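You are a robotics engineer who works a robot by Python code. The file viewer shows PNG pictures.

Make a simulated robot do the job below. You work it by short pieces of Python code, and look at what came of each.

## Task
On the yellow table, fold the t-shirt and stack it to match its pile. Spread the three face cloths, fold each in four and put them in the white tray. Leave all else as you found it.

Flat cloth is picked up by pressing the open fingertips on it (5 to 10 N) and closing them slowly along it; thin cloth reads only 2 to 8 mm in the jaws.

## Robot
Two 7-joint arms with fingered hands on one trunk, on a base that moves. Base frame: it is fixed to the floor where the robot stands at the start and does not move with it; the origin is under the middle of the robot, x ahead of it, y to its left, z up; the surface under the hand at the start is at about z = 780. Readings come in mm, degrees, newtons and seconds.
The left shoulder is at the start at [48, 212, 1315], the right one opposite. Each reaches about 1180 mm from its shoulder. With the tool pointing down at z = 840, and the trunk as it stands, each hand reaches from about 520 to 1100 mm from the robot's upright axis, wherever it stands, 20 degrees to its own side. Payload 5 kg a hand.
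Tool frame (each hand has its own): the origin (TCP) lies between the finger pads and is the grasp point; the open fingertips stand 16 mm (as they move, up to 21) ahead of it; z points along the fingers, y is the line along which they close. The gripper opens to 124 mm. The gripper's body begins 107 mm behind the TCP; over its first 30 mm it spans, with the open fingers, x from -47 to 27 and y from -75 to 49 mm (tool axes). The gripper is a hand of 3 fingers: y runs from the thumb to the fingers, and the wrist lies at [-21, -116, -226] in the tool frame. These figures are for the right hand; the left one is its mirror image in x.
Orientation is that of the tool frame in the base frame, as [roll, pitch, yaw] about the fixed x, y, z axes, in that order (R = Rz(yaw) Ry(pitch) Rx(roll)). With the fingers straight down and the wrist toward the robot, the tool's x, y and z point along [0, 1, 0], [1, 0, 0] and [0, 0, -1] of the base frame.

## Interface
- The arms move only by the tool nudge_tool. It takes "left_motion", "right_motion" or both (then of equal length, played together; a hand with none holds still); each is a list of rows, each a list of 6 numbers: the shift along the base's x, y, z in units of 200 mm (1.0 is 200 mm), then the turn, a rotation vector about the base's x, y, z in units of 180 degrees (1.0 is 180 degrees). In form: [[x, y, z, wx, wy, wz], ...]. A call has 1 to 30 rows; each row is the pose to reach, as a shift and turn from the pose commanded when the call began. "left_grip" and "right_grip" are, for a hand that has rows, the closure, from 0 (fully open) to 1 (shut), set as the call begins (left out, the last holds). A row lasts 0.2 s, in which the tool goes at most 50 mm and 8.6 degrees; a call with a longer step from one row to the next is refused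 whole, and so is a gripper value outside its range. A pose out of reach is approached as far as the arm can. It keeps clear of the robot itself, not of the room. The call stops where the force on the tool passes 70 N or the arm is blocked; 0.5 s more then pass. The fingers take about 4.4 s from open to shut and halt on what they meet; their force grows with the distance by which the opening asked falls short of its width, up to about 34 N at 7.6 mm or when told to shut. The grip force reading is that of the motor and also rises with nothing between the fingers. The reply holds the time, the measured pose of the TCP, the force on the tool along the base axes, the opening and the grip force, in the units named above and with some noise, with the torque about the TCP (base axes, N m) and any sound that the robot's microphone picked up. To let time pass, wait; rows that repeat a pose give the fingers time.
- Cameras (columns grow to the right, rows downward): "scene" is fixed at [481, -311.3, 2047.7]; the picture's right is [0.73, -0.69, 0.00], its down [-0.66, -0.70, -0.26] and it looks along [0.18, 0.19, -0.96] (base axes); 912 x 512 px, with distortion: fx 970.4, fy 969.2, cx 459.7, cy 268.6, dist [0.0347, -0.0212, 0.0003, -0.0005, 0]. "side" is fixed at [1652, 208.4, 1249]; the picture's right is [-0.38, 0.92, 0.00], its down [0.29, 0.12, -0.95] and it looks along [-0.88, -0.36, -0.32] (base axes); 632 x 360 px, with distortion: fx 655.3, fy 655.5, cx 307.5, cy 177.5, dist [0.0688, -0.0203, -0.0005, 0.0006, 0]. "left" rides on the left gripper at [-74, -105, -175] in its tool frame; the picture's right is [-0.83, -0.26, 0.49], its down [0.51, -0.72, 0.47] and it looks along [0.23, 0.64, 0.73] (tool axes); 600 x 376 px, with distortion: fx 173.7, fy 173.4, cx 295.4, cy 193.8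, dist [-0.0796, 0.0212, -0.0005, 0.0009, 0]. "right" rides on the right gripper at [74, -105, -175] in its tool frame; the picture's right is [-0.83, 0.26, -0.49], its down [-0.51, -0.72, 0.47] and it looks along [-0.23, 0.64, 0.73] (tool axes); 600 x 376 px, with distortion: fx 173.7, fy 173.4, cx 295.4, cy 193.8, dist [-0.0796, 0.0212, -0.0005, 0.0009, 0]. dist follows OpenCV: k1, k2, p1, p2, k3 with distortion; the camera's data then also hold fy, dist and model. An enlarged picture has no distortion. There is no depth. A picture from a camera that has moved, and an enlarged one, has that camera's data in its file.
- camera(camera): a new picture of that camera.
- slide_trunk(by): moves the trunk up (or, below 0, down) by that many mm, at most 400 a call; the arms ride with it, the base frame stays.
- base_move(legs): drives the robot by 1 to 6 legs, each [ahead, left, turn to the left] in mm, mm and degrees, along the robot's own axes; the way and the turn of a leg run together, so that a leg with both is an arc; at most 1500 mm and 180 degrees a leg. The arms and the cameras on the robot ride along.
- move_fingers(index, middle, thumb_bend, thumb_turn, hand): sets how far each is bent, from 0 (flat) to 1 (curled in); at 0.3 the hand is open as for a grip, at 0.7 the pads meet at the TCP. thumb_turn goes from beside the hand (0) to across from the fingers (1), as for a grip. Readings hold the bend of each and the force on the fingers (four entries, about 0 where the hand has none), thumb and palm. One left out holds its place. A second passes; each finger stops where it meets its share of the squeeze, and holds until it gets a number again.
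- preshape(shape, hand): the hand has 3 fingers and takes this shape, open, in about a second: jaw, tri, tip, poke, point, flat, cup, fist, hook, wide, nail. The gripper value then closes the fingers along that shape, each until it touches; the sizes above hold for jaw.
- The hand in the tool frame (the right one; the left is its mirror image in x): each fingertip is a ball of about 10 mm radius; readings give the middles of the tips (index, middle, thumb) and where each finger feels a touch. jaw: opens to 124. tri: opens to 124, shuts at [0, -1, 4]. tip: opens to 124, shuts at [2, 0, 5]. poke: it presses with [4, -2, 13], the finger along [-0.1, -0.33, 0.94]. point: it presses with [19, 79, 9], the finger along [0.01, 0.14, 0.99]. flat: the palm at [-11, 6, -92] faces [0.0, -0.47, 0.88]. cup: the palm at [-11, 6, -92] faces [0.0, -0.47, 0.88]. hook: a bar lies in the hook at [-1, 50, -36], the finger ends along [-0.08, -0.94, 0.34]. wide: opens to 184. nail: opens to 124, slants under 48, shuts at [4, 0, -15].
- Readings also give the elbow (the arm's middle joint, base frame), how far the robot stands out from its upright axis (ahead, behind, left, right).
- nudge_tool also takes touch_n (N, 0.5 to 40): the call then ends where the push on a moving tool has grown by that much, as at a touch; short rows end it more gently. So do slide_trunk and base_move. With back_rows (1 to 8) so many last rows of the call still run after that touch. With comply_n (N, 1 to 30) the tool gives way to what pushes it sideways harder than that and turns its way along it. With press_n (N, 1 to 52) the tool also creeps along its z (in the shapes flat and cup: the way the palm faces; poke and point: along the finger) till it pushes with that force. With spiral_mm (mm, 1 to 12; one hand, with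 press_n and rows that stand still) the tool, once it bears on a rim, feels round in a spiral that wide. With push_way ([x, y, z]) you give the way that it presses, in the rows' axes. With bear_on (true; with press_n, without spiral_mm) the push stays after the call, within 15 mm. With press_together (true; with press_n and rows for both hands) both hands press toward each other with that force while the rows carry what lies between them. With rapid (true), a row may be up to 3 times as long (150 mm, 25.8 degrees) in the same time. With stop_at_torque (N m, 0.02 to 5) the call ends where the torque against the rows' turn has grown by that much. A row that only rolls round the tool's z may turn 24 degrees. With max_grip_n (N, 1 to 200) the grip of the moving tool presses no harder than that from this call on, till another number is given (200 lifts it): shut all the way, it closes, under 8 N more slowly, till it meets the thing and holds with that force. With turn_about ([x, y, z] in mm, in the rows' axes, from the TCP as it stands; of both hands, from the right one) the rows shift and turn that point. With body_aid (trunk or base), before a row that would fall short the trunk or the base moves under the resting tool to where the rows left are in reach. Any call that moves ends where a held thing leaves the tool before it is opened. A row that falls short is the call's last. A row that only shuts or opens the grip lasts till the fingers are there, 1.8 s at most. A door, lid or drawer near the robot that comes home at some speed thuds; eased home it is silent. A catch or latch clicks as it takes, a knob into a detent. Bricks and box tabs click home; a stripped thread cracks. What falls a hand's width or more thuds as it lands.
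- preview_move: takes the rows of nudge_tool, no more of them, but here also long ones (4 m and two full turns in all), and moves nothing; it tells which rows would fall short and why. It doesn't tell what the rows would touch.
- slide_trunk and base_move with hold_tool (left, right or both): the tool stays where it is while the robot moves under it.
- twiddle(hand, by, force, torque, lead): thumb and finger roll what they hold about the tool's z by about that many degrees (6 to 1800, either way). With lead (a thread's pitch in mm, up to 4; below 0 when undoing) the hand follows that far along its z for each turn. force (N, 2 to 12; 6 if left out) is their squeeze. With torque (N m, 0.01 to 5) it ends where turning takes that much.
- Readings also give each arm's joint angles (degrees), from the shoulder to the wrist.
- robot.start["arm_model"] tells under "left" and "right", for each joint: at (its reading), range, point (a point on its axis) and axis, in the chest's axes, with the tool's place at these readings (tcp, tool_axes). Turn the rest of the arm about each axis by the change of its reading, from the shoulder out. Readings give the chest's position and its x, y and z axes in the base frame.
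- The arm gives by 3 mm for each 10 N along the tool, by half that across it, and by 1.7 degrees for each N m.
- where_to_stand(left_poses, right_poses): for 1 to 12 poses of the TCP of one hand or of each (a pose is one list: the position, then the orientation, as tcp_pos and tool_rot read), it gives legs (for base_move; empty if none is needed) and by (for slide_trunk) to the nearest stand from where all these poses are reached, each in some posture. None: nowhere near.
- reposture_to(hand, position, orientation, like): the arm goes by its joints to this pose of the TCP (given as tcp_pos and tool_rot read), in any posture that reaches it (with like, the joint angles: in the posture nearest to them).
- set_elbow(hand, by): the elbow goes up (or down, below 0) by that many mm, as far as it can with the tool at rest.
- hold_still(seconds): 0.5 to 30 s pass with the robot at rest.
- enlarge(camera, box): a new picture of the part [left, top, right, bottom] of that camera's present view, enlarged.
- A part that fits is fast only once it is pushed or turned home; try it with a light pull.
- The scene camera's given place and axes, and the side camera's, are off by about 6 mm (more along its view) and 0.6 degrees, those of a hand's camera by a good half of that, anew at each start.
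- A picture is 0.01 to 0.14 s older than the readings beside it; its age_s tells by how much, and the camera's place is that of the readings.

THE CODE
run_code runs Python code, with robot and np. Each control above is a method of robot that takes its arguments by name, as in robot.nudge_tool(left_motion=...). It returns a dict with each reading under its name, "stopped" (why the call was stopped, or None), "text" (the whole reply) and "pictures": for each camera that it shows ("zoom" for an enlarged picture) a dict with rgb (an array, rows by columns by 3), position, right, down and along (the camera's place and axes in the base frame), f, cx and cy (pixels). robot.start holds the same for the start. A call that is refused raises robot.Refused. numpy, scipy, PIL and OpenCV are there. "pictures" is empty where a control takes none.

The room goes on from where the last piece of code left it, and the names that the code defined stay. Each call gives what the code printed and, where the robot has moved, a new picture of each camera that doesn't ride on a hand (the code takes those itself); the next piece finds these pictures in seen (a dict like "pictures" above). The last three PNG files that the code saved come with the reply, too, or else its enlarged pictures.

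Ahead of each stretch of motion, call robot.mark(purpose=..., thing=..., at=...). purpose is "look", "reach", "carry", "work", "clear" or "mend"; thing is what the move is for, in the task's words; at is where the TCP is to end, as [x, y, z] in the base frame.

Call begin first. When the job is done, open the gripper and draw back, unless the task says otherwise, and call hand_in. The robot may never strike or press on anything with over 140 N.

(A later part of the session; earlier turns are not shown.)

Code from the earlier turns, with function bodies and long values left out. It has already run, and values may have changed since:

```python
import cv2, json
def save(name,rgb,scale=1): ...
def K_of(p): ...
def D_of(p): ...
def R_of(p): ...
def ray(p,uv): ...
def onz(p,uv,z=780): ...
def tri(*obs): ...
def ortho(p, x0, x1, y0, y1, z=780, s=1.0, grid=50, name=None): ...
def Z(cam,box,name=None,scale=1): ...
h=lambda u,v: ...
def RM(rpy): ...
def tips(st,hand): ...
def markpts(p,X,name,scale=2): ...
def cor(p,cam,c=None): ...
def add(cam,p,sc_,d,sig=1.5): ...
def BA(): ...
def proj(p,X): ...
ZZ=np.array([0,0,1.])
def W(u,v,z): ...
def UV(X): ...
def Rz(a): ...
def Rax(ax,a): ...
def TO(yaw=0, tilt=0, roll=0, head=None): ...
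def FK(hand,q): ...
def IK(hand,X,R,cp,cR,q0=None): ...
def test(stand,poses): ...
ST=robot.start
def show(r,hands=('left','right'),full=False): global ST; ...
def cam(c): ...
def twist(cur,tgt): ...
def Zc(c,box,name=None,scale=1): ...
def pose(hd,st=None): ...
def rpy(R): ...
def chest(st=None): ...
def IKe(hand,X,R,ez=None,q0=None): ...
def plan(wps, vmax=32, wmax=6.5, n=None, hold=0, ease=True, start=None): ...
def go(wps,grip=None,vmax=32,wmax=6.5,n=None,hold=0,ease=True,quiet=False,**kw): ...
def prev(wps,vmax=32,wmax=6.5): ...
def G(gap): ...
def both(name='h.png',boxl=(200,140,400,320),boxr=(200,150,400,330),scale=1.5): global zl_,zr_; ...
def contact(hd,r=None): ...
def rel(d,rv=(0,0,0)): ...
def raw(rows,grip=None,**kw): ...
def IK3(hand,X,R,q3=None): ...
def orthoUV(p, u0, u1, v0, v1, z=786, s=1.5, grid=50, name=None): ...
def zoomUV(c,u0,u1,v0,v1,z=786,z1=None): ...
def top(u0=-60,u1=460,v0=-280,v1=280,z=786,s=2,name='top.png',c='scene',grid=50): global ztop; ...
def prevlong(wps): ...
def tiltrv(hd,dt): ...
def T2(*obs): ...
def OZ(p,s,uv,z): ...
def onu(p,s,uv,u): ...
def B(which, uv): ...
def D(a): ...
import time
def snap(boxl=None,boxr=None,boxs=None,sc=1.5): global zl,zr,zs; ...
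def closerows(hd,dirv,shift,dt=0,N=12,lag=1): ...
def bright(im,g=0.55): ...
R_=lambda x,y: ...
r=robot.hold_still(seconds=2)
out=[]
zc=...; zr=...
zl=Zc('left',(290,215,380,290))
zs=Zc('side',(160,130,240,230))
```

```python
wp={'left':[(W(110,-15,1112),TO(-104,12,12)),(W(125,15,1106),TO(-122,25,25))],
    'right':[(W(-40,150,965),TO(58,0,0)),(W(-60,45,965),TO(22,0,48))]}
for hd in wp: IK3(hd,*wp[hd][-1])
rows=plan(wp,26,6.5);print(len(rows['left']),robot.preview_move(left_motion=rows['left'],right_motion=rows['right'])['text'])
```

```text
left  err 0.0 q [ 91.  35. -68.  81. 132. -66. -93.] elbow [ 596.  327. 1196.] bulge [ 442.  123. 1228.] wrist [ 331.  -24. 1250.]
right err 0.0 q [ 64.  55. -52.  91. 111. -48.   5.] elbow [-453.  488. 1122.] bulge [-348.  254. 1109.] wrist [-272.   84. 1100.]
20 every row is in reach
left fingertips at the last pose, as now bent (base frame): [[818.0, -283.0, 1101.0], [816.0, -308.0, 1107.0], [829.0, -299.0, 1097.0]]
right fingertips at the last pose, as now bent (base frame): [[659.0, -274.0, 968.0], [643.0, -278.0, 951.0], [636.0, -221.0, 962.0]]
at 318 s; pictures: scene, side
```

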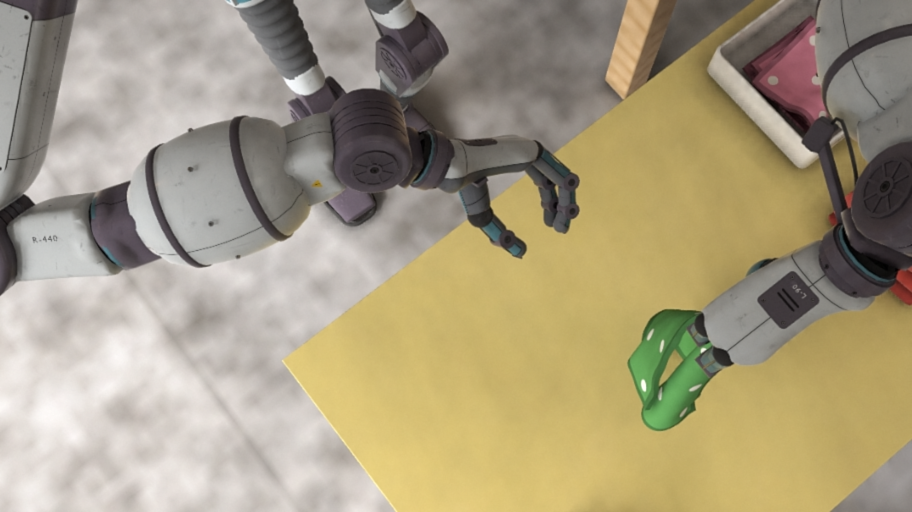

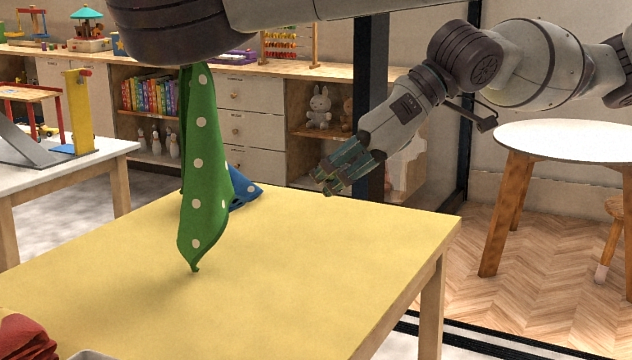

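```python
robot.mark(purpose='work',thing='green face cloth: turn its free corner toward the right hand',at=W(125,5,1104).tolist())
r=go({'left':[(W(110,-18,1111),TO(-104,14,12)),(W(125,5,1104),TO(-122,30,25))]},vmax=20,wmax=5,hold=2)
time.sleep(2.5)
zc=Zc('scene',(570,250,760,430));save('zc.png',bright(zc['rgb'],0.8),1.1)
zs=Zc('side',(170,70,290,295));save('zs.png',bright(zs['rgb'],0.6),1.5)
zr=Zc('right',(240,195,400,330));zl=Zc('left',(260,170,420,300))
save('h.png',np.vstack([bright(zl['rgb'],0.65),bright(zr['rgb'],0.75)]),1.5)
```

```text
t 320.9 stopped: None | base [893.0, 454.6, -94.4]
  left uvz [ 124.5    5.3 1103.1] rot [147.5, -21.7, -113.7] F [-0.6, -0.1, -0.9] gap 0.0 gF 33.7 ff [0.1, 0.1, 0.0, 0.1, 0.0, 0.0] elb [1278.2, -16.1, 1120.2] q [79.5, 28.4, -48.7, 77.3, 122.0, -75.2, -88.8]
at 324 s; pictures: scene, side, zc.png, zs.png, h.png
```

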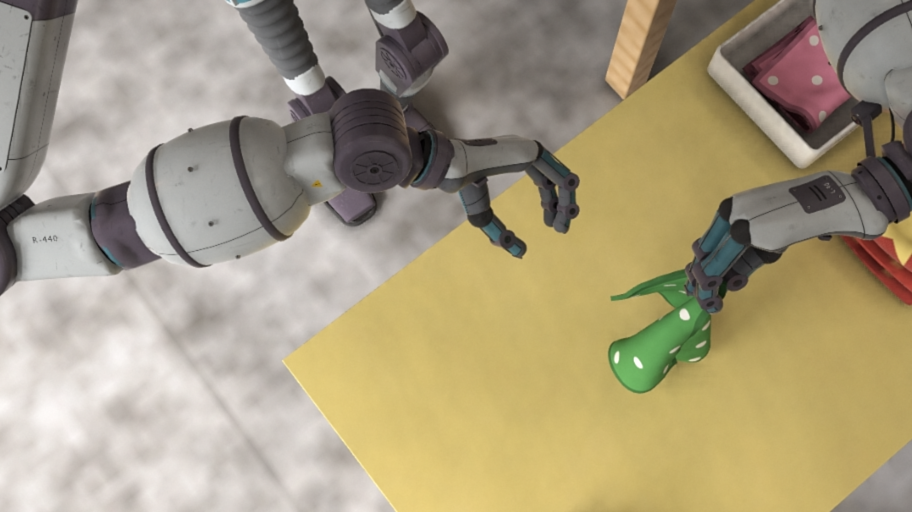

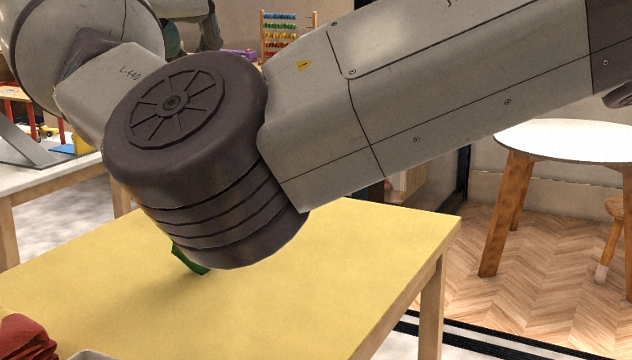

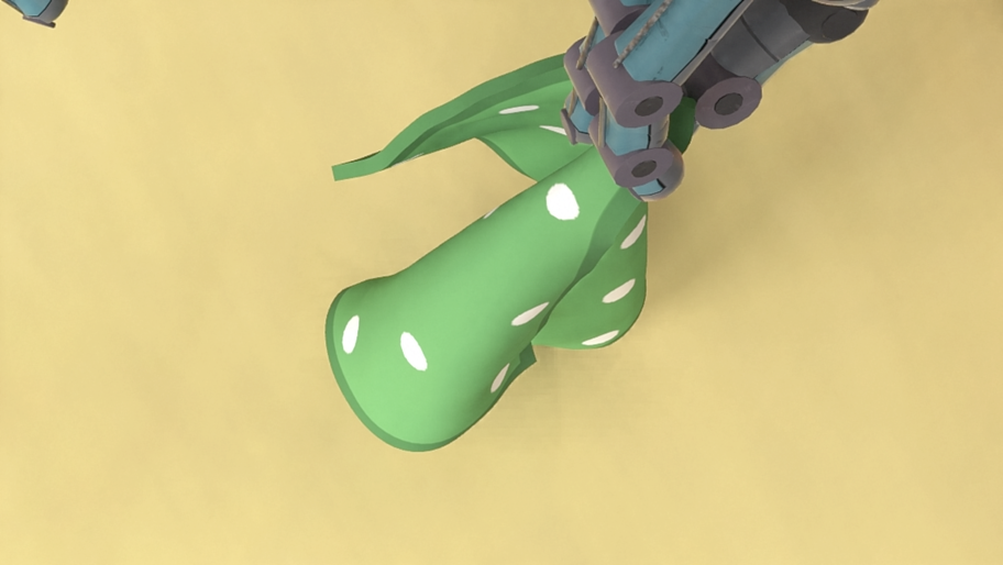

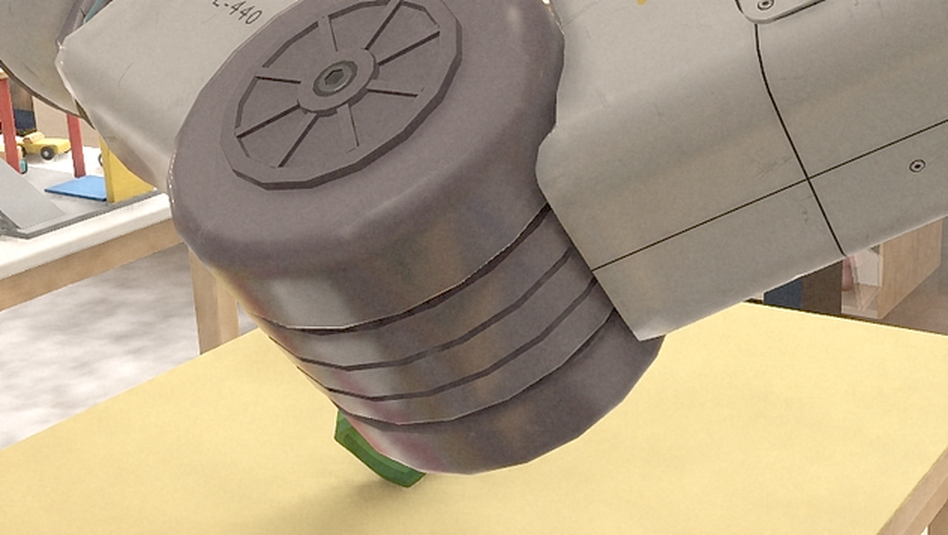

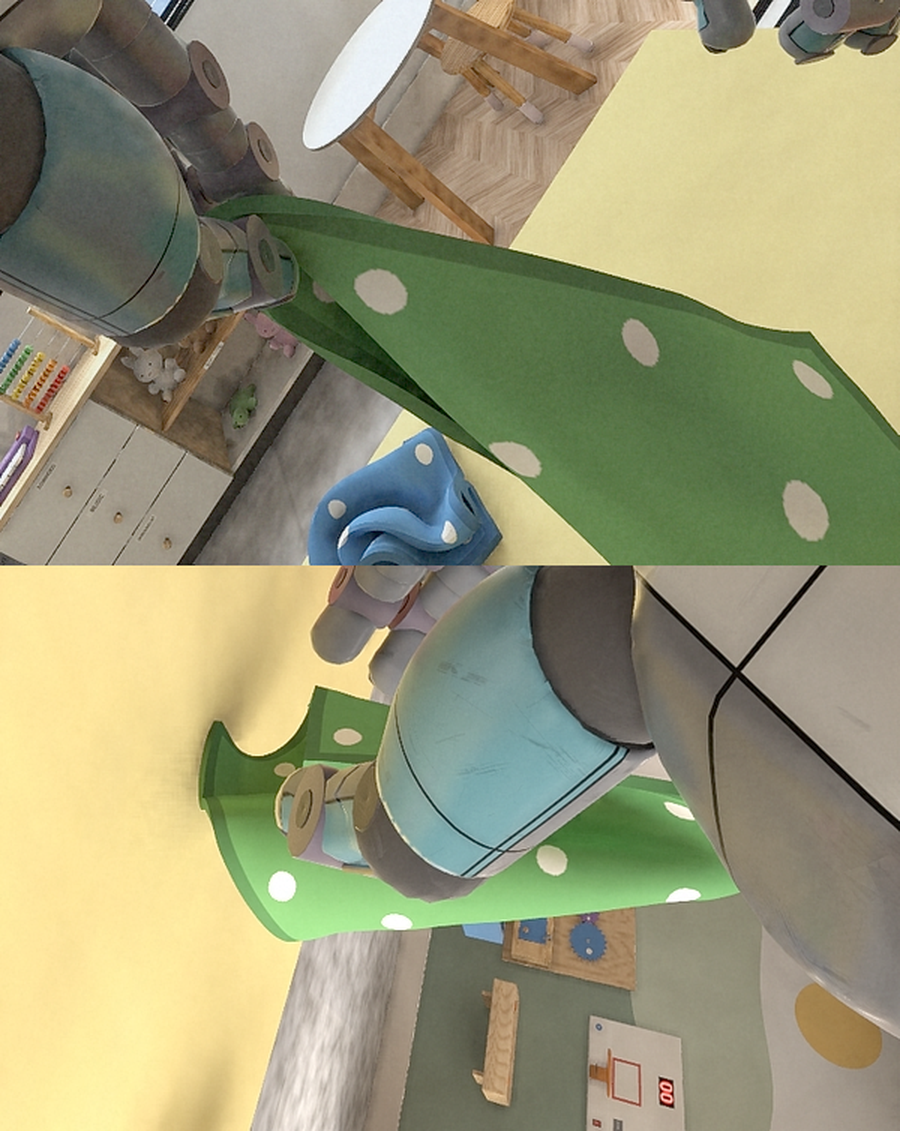

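```python
print('C2',T2((zc,1.1,(334,172)),(zl,1.5,(808,333))))
print('dot',T2((zc,1.1,(410,158)),(zl,1.5,(812,379))))
print('dot up',T2((zc,1.1,(518,110)),(zl,1.5,(640,342))))
print('dot in',T2((zc,1.1,(555,130)),(zl,1.5,(806,510))))
print('hem',T2((zc,1.1,(430,115)),(zl,1.5,(720,310))))
print('bend',T2((zc,1.1,(478,138)),R_(317,687)))
print('fold dot',T2((zc,1.1,(350,335)),R_(282,886)))
zc2=Zc('scene',(590,250,760,430));zl2=Zc('left',(350,200,470,300))
save('a.png',np.vstack([bright(zc2['rgb'],0.8)[:,150:750],bright(zl2['rgb'],0.7)[:,:600]]),1.2)
```

```text
C2 (array([100.,  84., 878.]), [4.3, 4.3])
dot (array([123.,  67., 892.]), [3.7, 3.7])
dot up (array([140.,  47., 977.]), [1.1, 1.1])
dot in (array([165.,  33., 920.]), [1.2, 1.2])
hem (array([125.,  70., 943.]), [2.7, 2.7])
bend (array([162.,  57., 870.]), [6.7, 6.7])
fold dot (array([ 65.,  27., 873.]), [2.6, 2.6])
at 328 s; pictures: a.png
```

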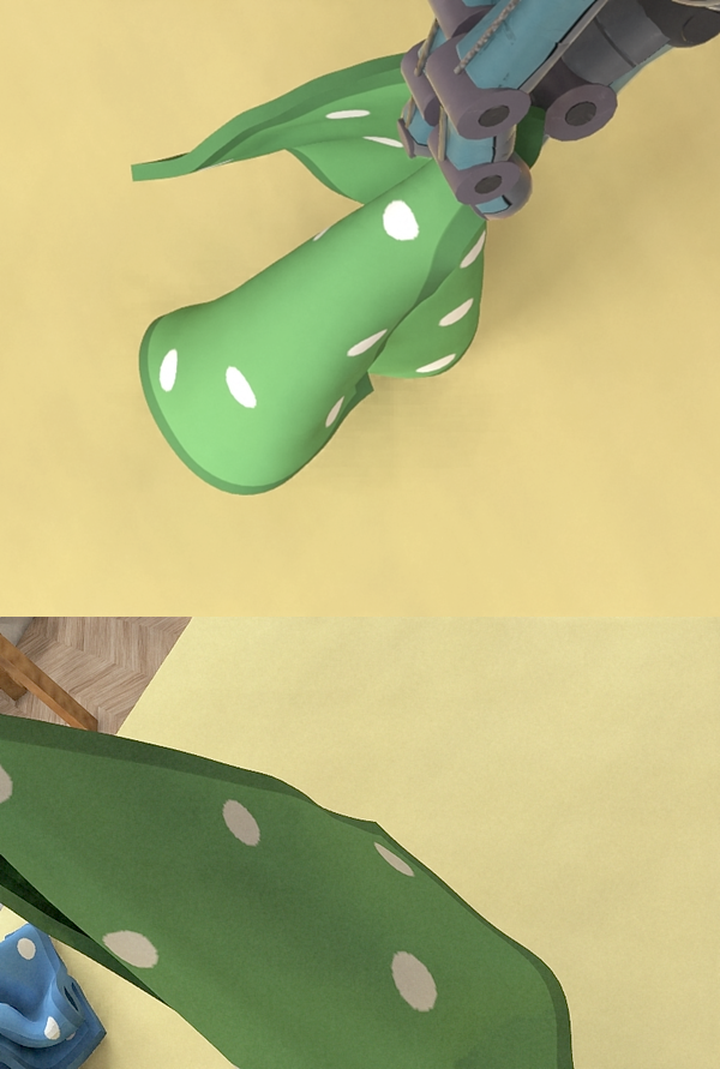

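```python
Rg=TO(134,0,-54);Xg=W(121,68,897);Xp=Xg-Rg[:,2]*56-8*ZZ
IK3('right',Xg,Rg);print(UV(Xp).round(0))
robot.mark(purpose='reach',thing='green face cloth: second corner',at=Xg.tolist())
wp={'right':[(Xp,Rg)]}
prev(wp,vmax=22)
r=go(wp,vmax=22,hold=1)
zc=Zc('scene',(560,240,740,400));save('zc.png',bright(zc['rgb'],0.8),1.1)
zr=Zc('right',(240,195,380,310));zl=Zc('left',(350,170,480,290))
save('h.png',np.vstack([bright(zl['rgb'],0.65),bright(zr['rgb'],0.75)]),1.5)
print([UV(t).round(0) for t in tips(ST,'right')])
```

```text
right err 0.0 q [  59.   40.  -52.   97.  104.  -53. -126.] elbow [-363.  451. 1034.] bulge [-199.  253. 1041.] wrist [ -80.  110. 1047.]
[ 90. 101. 922.]
9 rows: every row is in reach
right fingertips at the last pose, as now bent (base frame): [[816.0, -189.0, 912.0], [824.0, -200.0, 931.0], [775.0, -228.0, 920.0]]
t 330.7 stopped: None | base [893.0, 454.6, -94.4]
  right uvz [ 89.4 100.3 921.7] rot [179.5, 53.9, 128.7] F [-0.6, 0.2, 0.2] gap 34.4 gF 0.1 ff [0.0, 0.0, 0.0, 0.0, 0.1, 0.0] elb [319.9, 195.0, 1094.0] q [65.0, 49.6, -61.5, 103.9, 112.7, -46.2, -127.2]
[array([109., 120., 912.]), array([118., 110., 931.]), array([ 71.,  78., 919.])]
at 331 s; pictures: scene, side, zc.png, h.png
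```

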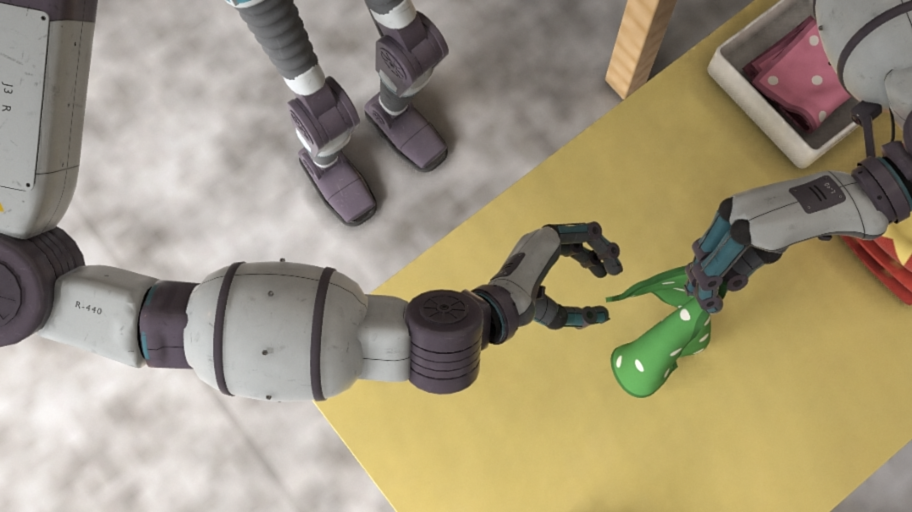

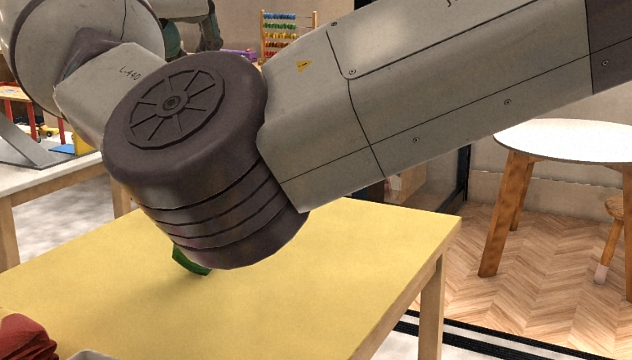

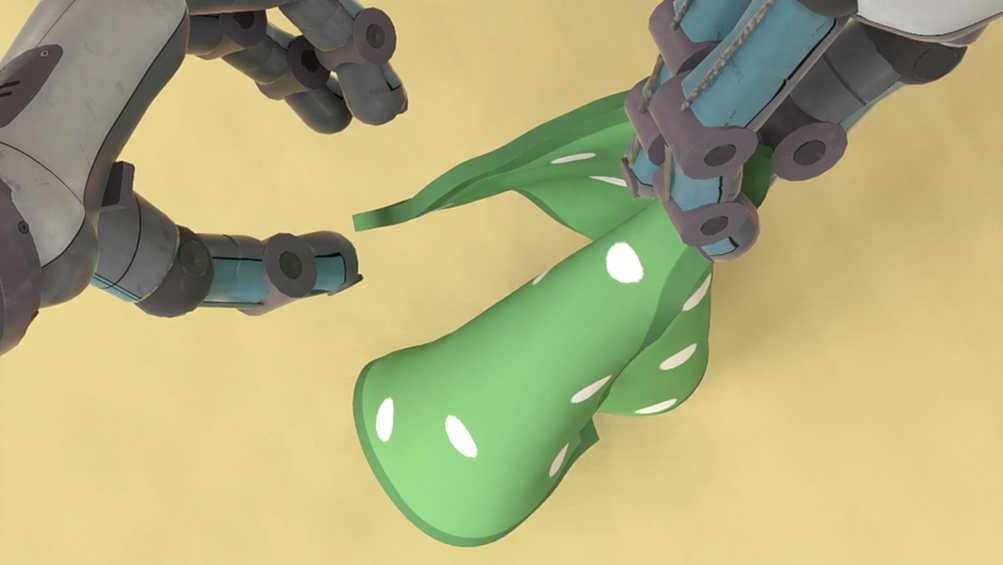

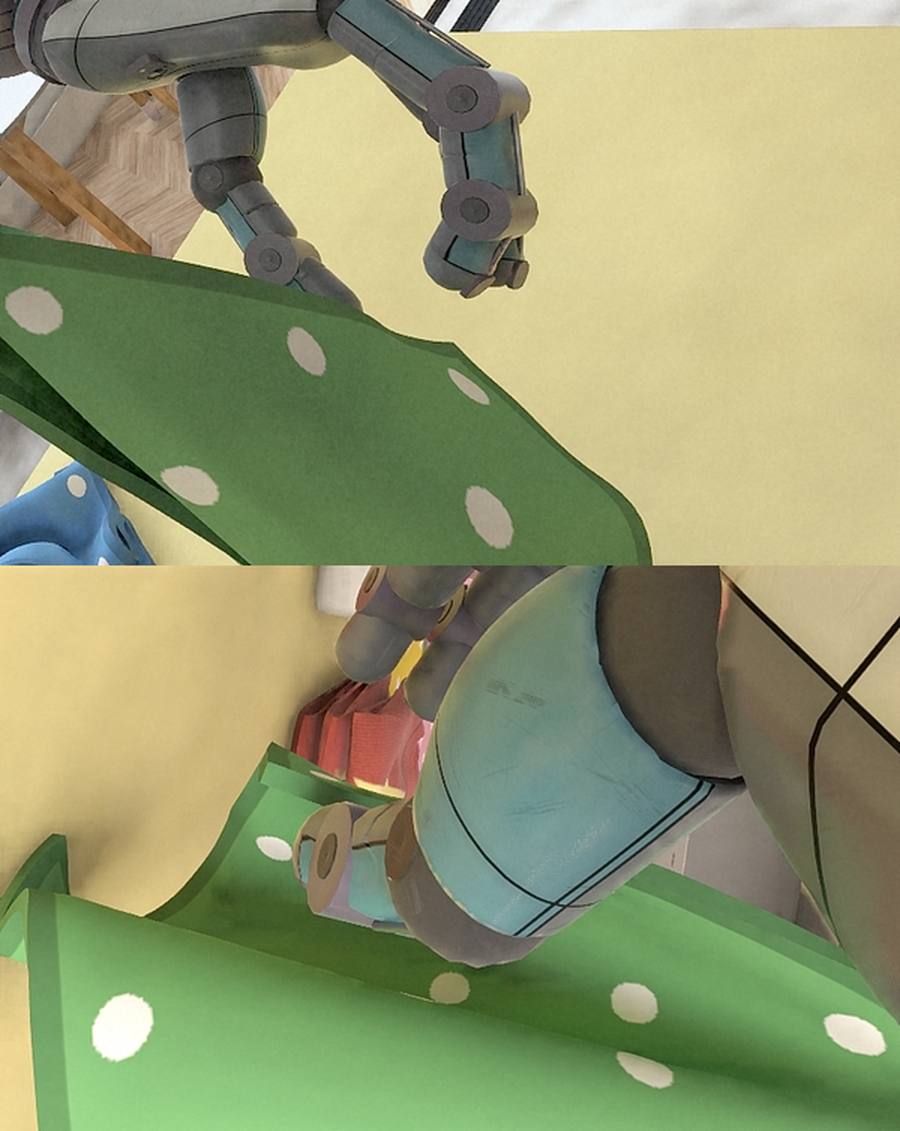

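```python
c2,e=T2((zc,1.1,(354,222)),(zl,1.5,(453,343)),R_(268,752));print('C2',c2,e)
dd,e=T2((zc,1.1,(432,211)),(zl,1.5,(468,386)));print('dot',dd,e)
print('dot',T2(R_(322,774),(zl,1.5,(468,386))))
```

```text
C2 [ 97.  87. 890.] [4.7, 1.0, 5.6]
dot [117.  70. 897.] [2.5, 2.5]
dot (array([122.,  76., 902.]), [3.8, 3.8])
at 331 s; pictures: none, as the robot has not moved
```

```python
Rg=TO(136,0,-54);Xg=W(119,72,902)
r=go({'right':[(Xg,Rg)]},vmax=13)
a_=Zc('scene',(560,240,740,400))
r=raw({'right':[rel([0,0,0])]*2},grip={'right':1})
zc=Zc('scene',(560,240,740,400));save('zc.png',np.vstack([bright(a_['rgb'],0.8)[:330],bright(zc['rgb'],0.8)[:330]]),1.1)
zr=Zc('right',(240,195,380,310));zl=Zc('left',(350,170,480,290))
save('h.png',np.vstack([bright(zl['rgb'],0.65),bright(zr['rgb'],0.75)]),1.5)
print(np.linalg.norm(pose('left')[0]-pose('right')[0]))
```

```text
t 336.6 stopped: None | base [893.0, 454.6, -94.4]
  right uvz [118.8  71.4 902.7] rot [-179.1, 54.0, 131.9] F [-0.6, -0.1, 0.1] gap 34.4 gF 0.1 ff [0.0, 0.1, 0.0, 0.1, 0.1, 0.1] elb [353.2, 162.9, 1079.9] q [66.7, 44.0, -62.8, 97.3, 112.4, -48.4, -130.2]
t 339.4 stopped: None | base [893.0, 454.6, -94.4]
  right uvz [118.4  71.7 902.8] rot [-179.2, 54.0, 131.8] F [-0.6, 0.1, 0.4] gap 0.0 gF 34.5 ff [0.0, 0.1, 0.1, 0.0, 0.0, 0.0] elb [351.9, 163.0, 1079.9] q [66.7, 44.1, -62.9, 97.4, 112.4, -48.4, -130.1]
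211.24073944199316
at 340 s; pictures: scene, side, zc.png, h.png
```

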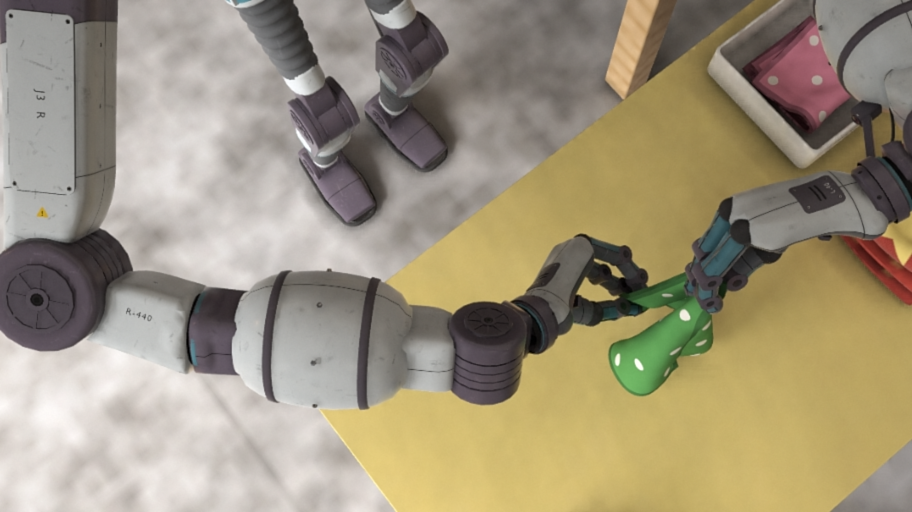

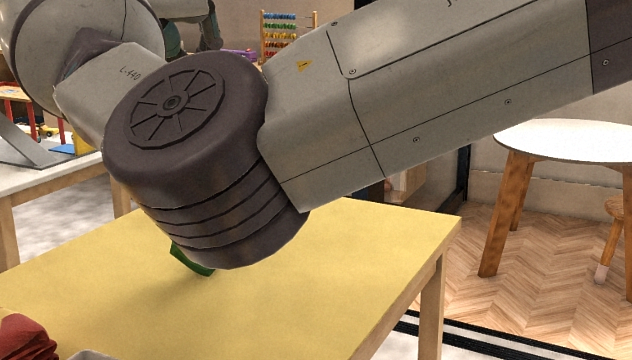

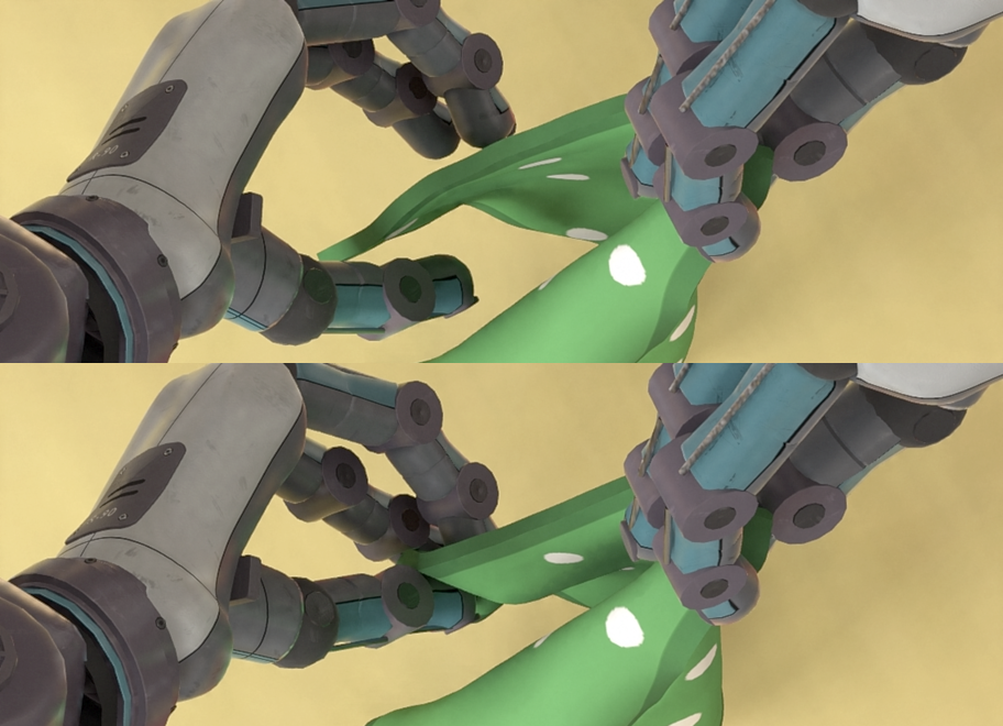

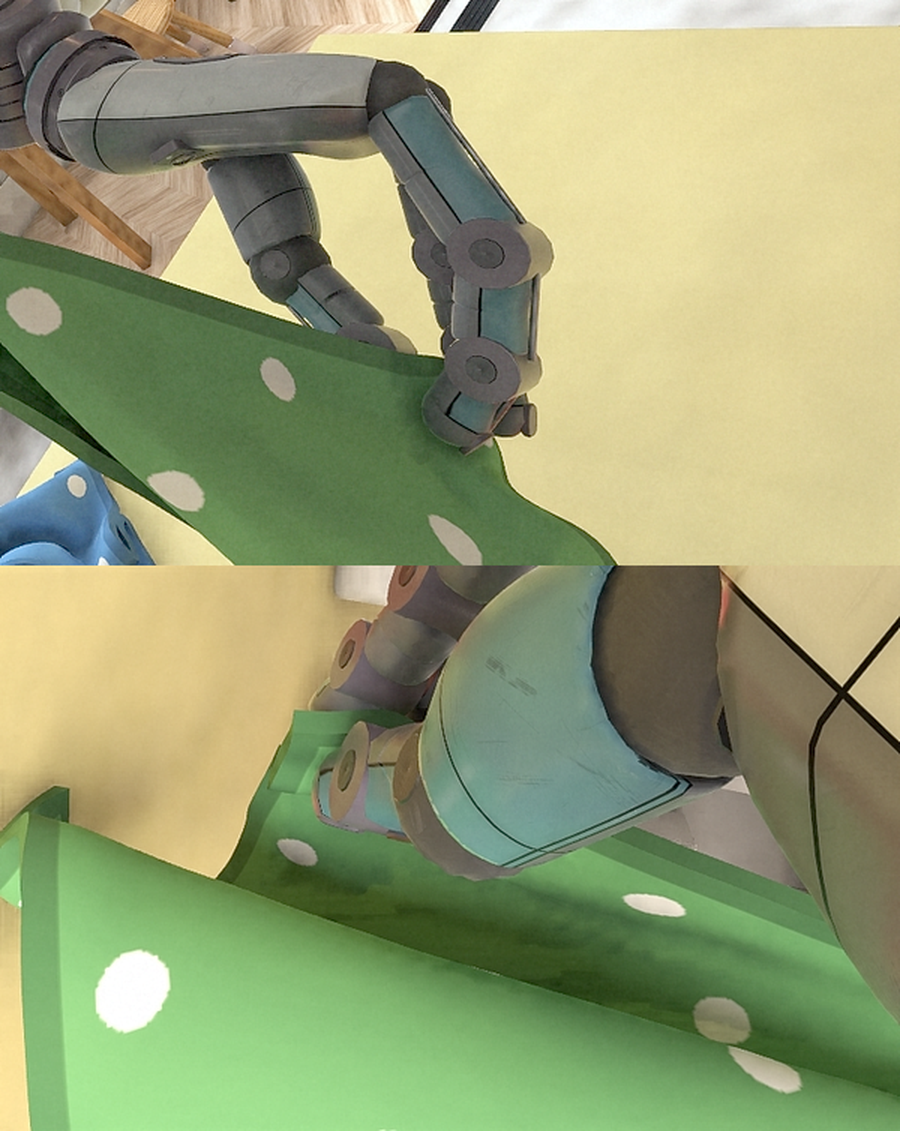

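```python
robot.mark(purpose='work',thing='green face cloth: stretch it between both hands',at=W(80,153,1062).tolist())
wp={'left':[(W(112,-12,1096),TO(-112,22,20)),(W(94,-42,1078),TO(-98,10,13)),(W(80,-58,1060),TO(-88,0,8))],
    'right':[(W(106,120,936),TO(122,0,-42)),(W(92,152,1000),TO(104,0,-24)),(W(80,153,1062),TO(92,0,-10))]}
for (a,_),(b,_) in zip(wp['left'],wp['right']): print(np.linalg.norm(a-b).round(0))
rows=plan(wp,20,5);L=np.array(rows['left'])[:,:3]*200+pose('left')[0];Rr=np.array(rows['right'])[:,:3]*200+pose('right')[0]
print(np.linalg.norm(L-Rr,axis=1).round(0))
r=go(wp,vmax=20,wmax=5,hold=2)
both(boxl=(240,170,480,370),boxr=(120,170,360,370))
zs=Zc('side',(140,60,330,280),'zs.png',1.8)
```

```text
208.0
209.0
211.0
[211. 210. 209. 208. 207. 207. 208. 209. 210. 209. 208. 208. 208. 210.
 211.]
t 343.5 stopped: None | base [893.0, 454.6, -94.4]
  left uvz [  80.6  -58.1 1060.2] rot [-180.0, -8.2, -93.1] F [-0.2, 0.3, -0.3] gap 0.0 gF 34.2 ff [0.0, 0.0, 0.0, 0.0, 0.0, 0.0] elb [1216.9, -69.8, 1218.1] q [95.6, 21.9, -70.2, 74.2, 92.5, -67.3, -45.0]
  right uvz [  80.   153.4 1061.7] rot [-180.0, 9.9, 86.7] F [0.0, 0.0, -0.3] gap 0.0 gF 33.6 ff [0.0, 0.0, 0.0, 0.1, 0.0, 0.0] elb [318.9, 122.1, 1215.9] q [90.4, 49.2, -70.1, 116.0, 91.0, -63.1, -32.1]
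at 344 s; pictures: scene, side, h.png, zs.png
```

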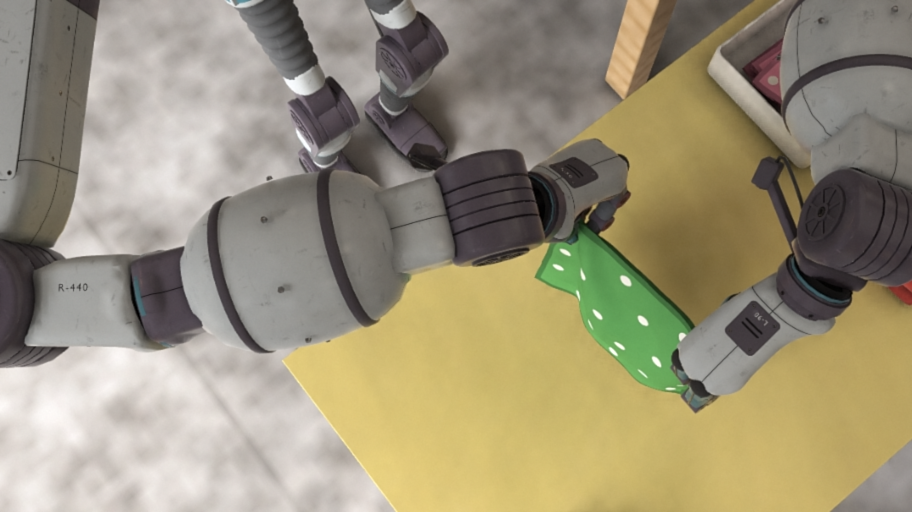

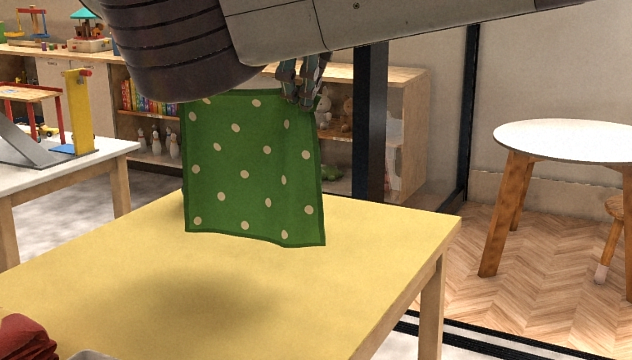

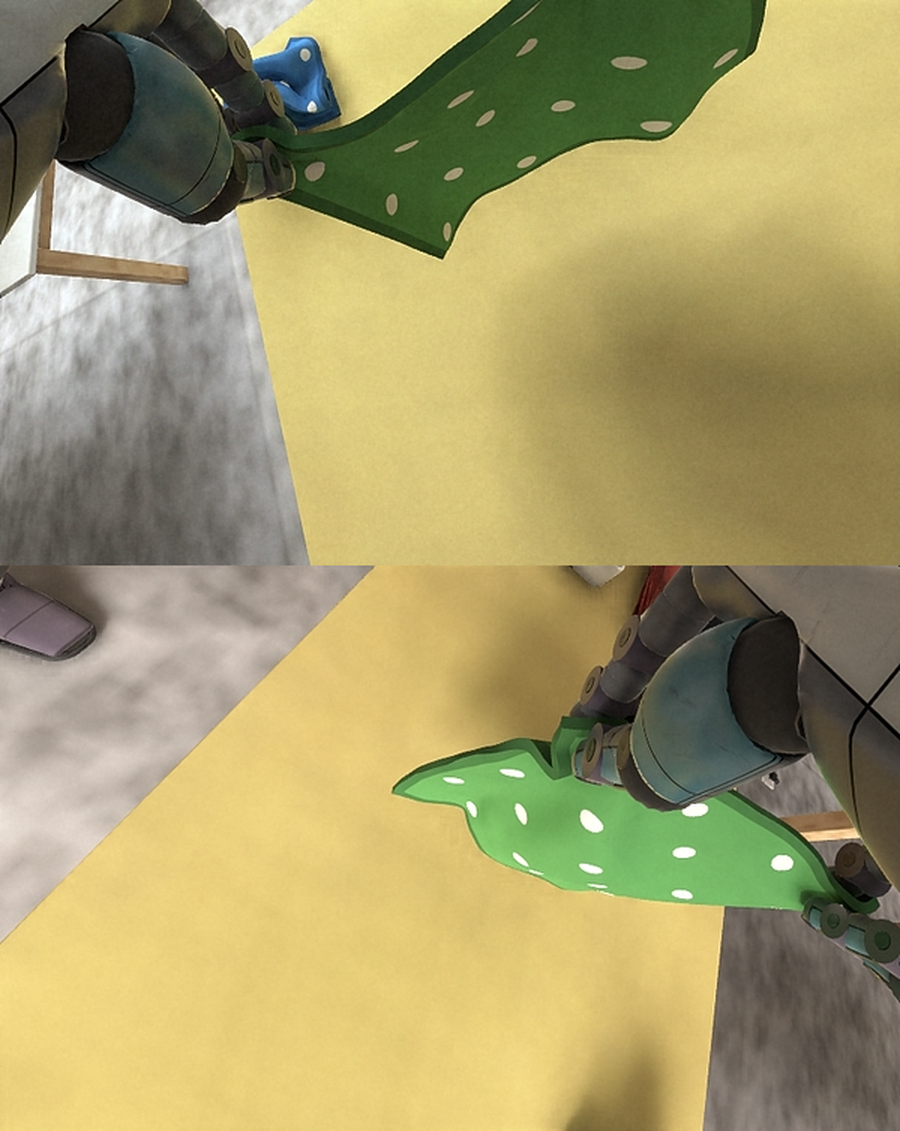

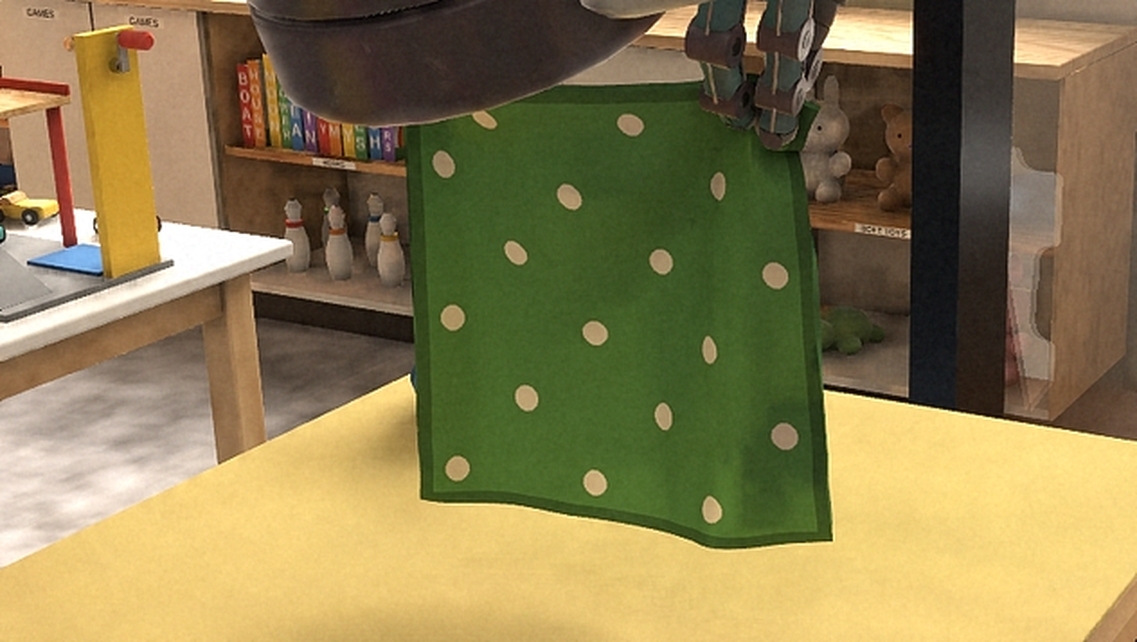

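```python
print('near',T2(B('l',(757,50)),B('r',(392,791)),(zs,1.8,(832,541))))
print('far',T2(B('l',(443,259)),(zs,1.8,(421,499))))
print('top dot mid',T2(B('r',(695,809)),(zs,1.8,(630,125))),'top dot far',T2(B('r',(782,862)),(zs,1.8,(485,120))))
print('dots',T2(B('r',(591,820)),(zs,1.8,(661,262))),T2(B('r',(683,852)),(zs,1.8,(569,196))))
```

```text
near (array([ 76., 182., 837.]), [4.3, 4.4, 2.6])
far (array([108., -61., 825.]), [0.2, 0.2])
top dot mid (array([  87.,   74., 1049.]), [0.7, 0.7]) top dot far (array([  94.,  -12., 1046.]), [0.9, 0.9])
dots (array([ 82.,  87., 976.]), [0.4, 0.4]) (array([  83.,   33., 1006.]), [0.3, 0.3])
at 344 s; pictures: none, as the robot has not moved
```

```python
robot.mark(purpose='work',thing='green face cloth: spread it flat on the table',at=W(326,156,808).tolist())
path=[(88,1034,0),(134,990,3),(200,928,5),(266,864,6),(310,823,7),(326,808,7)]
wp={'left':[(W(u,-61.5,z),TO(-89,t,6)) for u,z,t in path],'right':[(W(u,156,z),TO(91,-t,-8)) for u,z,t in path]}
for hd in wp: IK3(hd,*wp[hd][-1])
rows=plan(wp,20,5);print(len(rows['left']),robot.preview_move(left_motion=rows['left'],right_motion=rows['right'])['text'])
r=go(wp,vmax=20,wmax=5,hold=1)
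both(boxl=(200,100,480,330),boxr=(130,190,390,376))
top(20,400,-160,240,786,2)
```

```text
left  err 0.0 q [ 79.  34. -70.  58. 112. -62. -85.] elbow [ 592.  357. 1118.] bulge [ 521.  117. 1060.] wrist [ 469.  -57. 1019.]
right err 0.0 q [ 68.  15. -70.  93.  56. -67. -26.] elbow [-162.  351. 1013.] bulge [  70.  243. 1033.] wrist [ 238.  165. 1047.]
20 every row is in reach
left fingertips at the last pose, as now bent (base frame): [[1008.0, -379.0, 802.0], [1016.0, -403.0, 806.0], [1027.0, -388.0, 803.0]]
right fingertips at the last pose, as now bent (base frame): [[1042.0, -165.0, 800.0], [1038.0, -187.0, 806.0], [1025.0, -172.0, 804.0]]
t 348.9 stopped: None | base [893.0, 454.6, -94.4]
  left uvz [325.4 -61.3 808.1] rot [172.9, -5.9, -92.9] F [-0.2, 0.3, -0.5] gap 0.0 gF 34.1 ff [0.0, 0.0, 0.1, 0.1, 0.0, 0.1] elb [1311.0, 14.1, 1095.0] q [75.3, 33.1, -61.4, 58.4, 104.9, -65.2, -83.4]
  right uvz [326.5 155.7 808. ] rot [-173.2, 8.1, 87.2] F [-0.4, -0.5, 0.1] gap 0.0 gF 33.9 ff [0.0, 0.0, 0.0, 0.1, 0.0, 0.1] elb [543.8, 20.1, 1086.9] q [79.8, 17.2, -85.4, 92.6, 63.5, -55.8, -19.4]
at 349 s; pictures: scene, side, h.png, top.png
```

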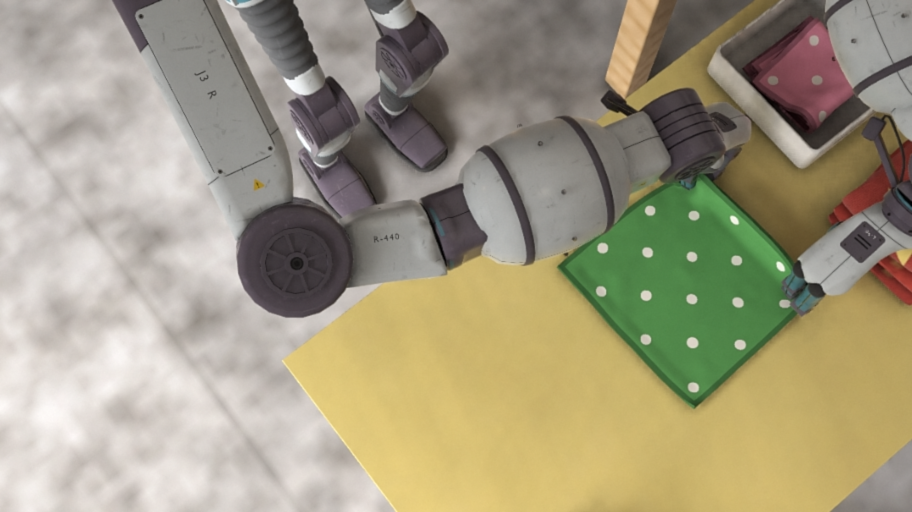

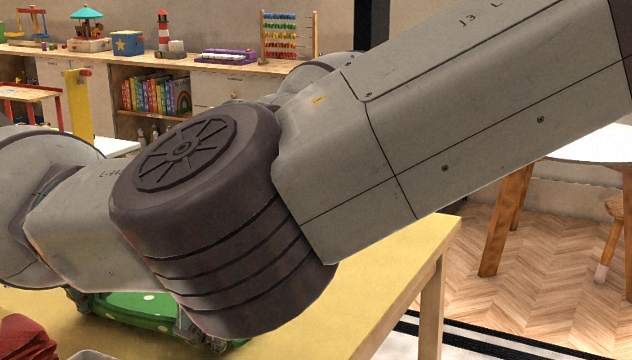

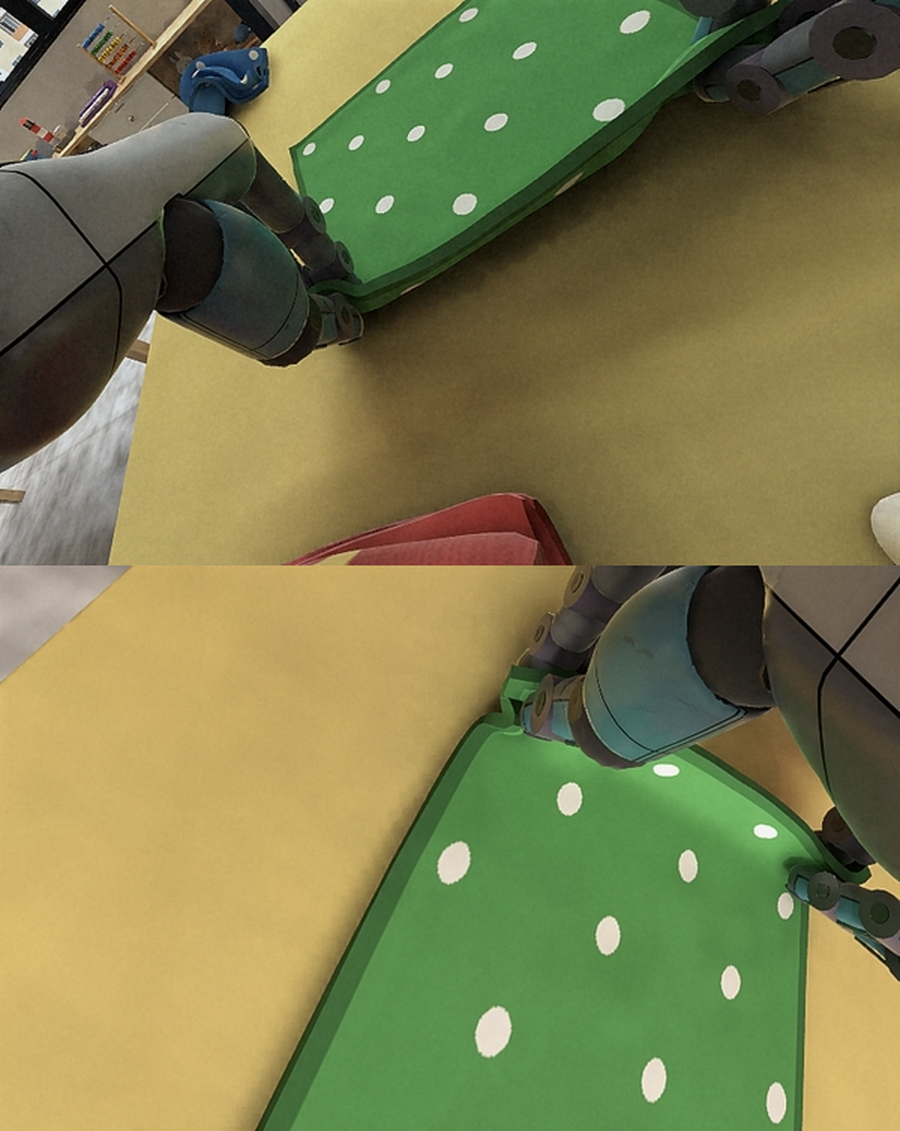

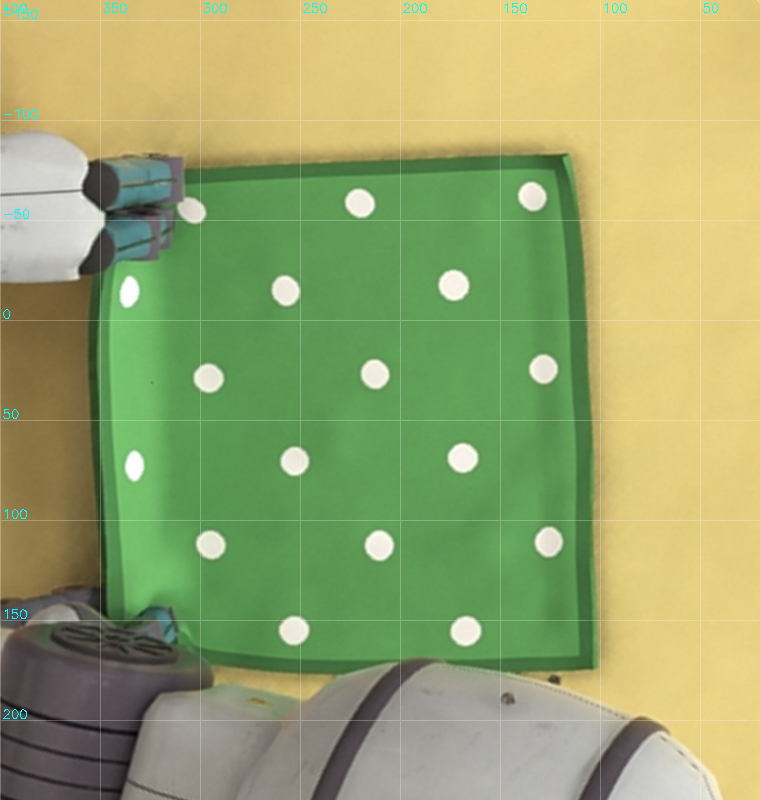

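```python
robot.mark(purpose='work',thing='green face cloth: first fold',at=W(136,157,818).tolist())
pa=[(312,843,2),(281,873,-4),(238,883,-12),(196,862,-23),(165,834,-31),(147,818,-34)]
wp={'left':[(W(u,-62-2*k/5,z),TO(-90,t,6)) for k,(u,z,t) in enumerate(pa)],
    'right':[(W(u-11*k/5,156+k/5,z),TO(90,-t,-8)) for k,(u,z,t) in enumerate(pa)]}
r=go(wp,vmax=18,wmax=5,hold=1)
both(boxl=(240,130,460,320),boxr=(170,170,400,360))
zs=Zc('side',(90,200,350,345));save('zs.png',bright(zs['rgb'],0.8),1.8)
top(20,380,-160,240,792,2)
```

```text
t 352.8 stopped: None | base [893.0, 454.6, -94.4]
  left uvz [147.  -64.1 818.3] rot [-146.1, -4.9, -98.5] F [0.1, 1.5, -0.3] gap 0.0 gF 33.7 ff [0.1, 0.0, 0.0, 0.0, 0.0, 0.0] elb [1117.9, -68.1, 1162.2] q [90.4, 10.1, -86.8, 54.9, 73.7, -73.6, -48.2]
  right uvz [135.8 156.9 817.8] rot [146.0, 6.8, 80.7] F [-0.2, -1.0, 0.0] gap 0.0 gF 33.9 ff [0.0, 0.0, 0.0, 0.1, 0.0, 0.0] elb [363.1, 223.0, 1015.1] q [52.7, 42.9, -58.3, 97.2, 118.4, -38.6, -83.7]
at 353 s; pictures: scene, side, h.png, zs.png, top.png
```

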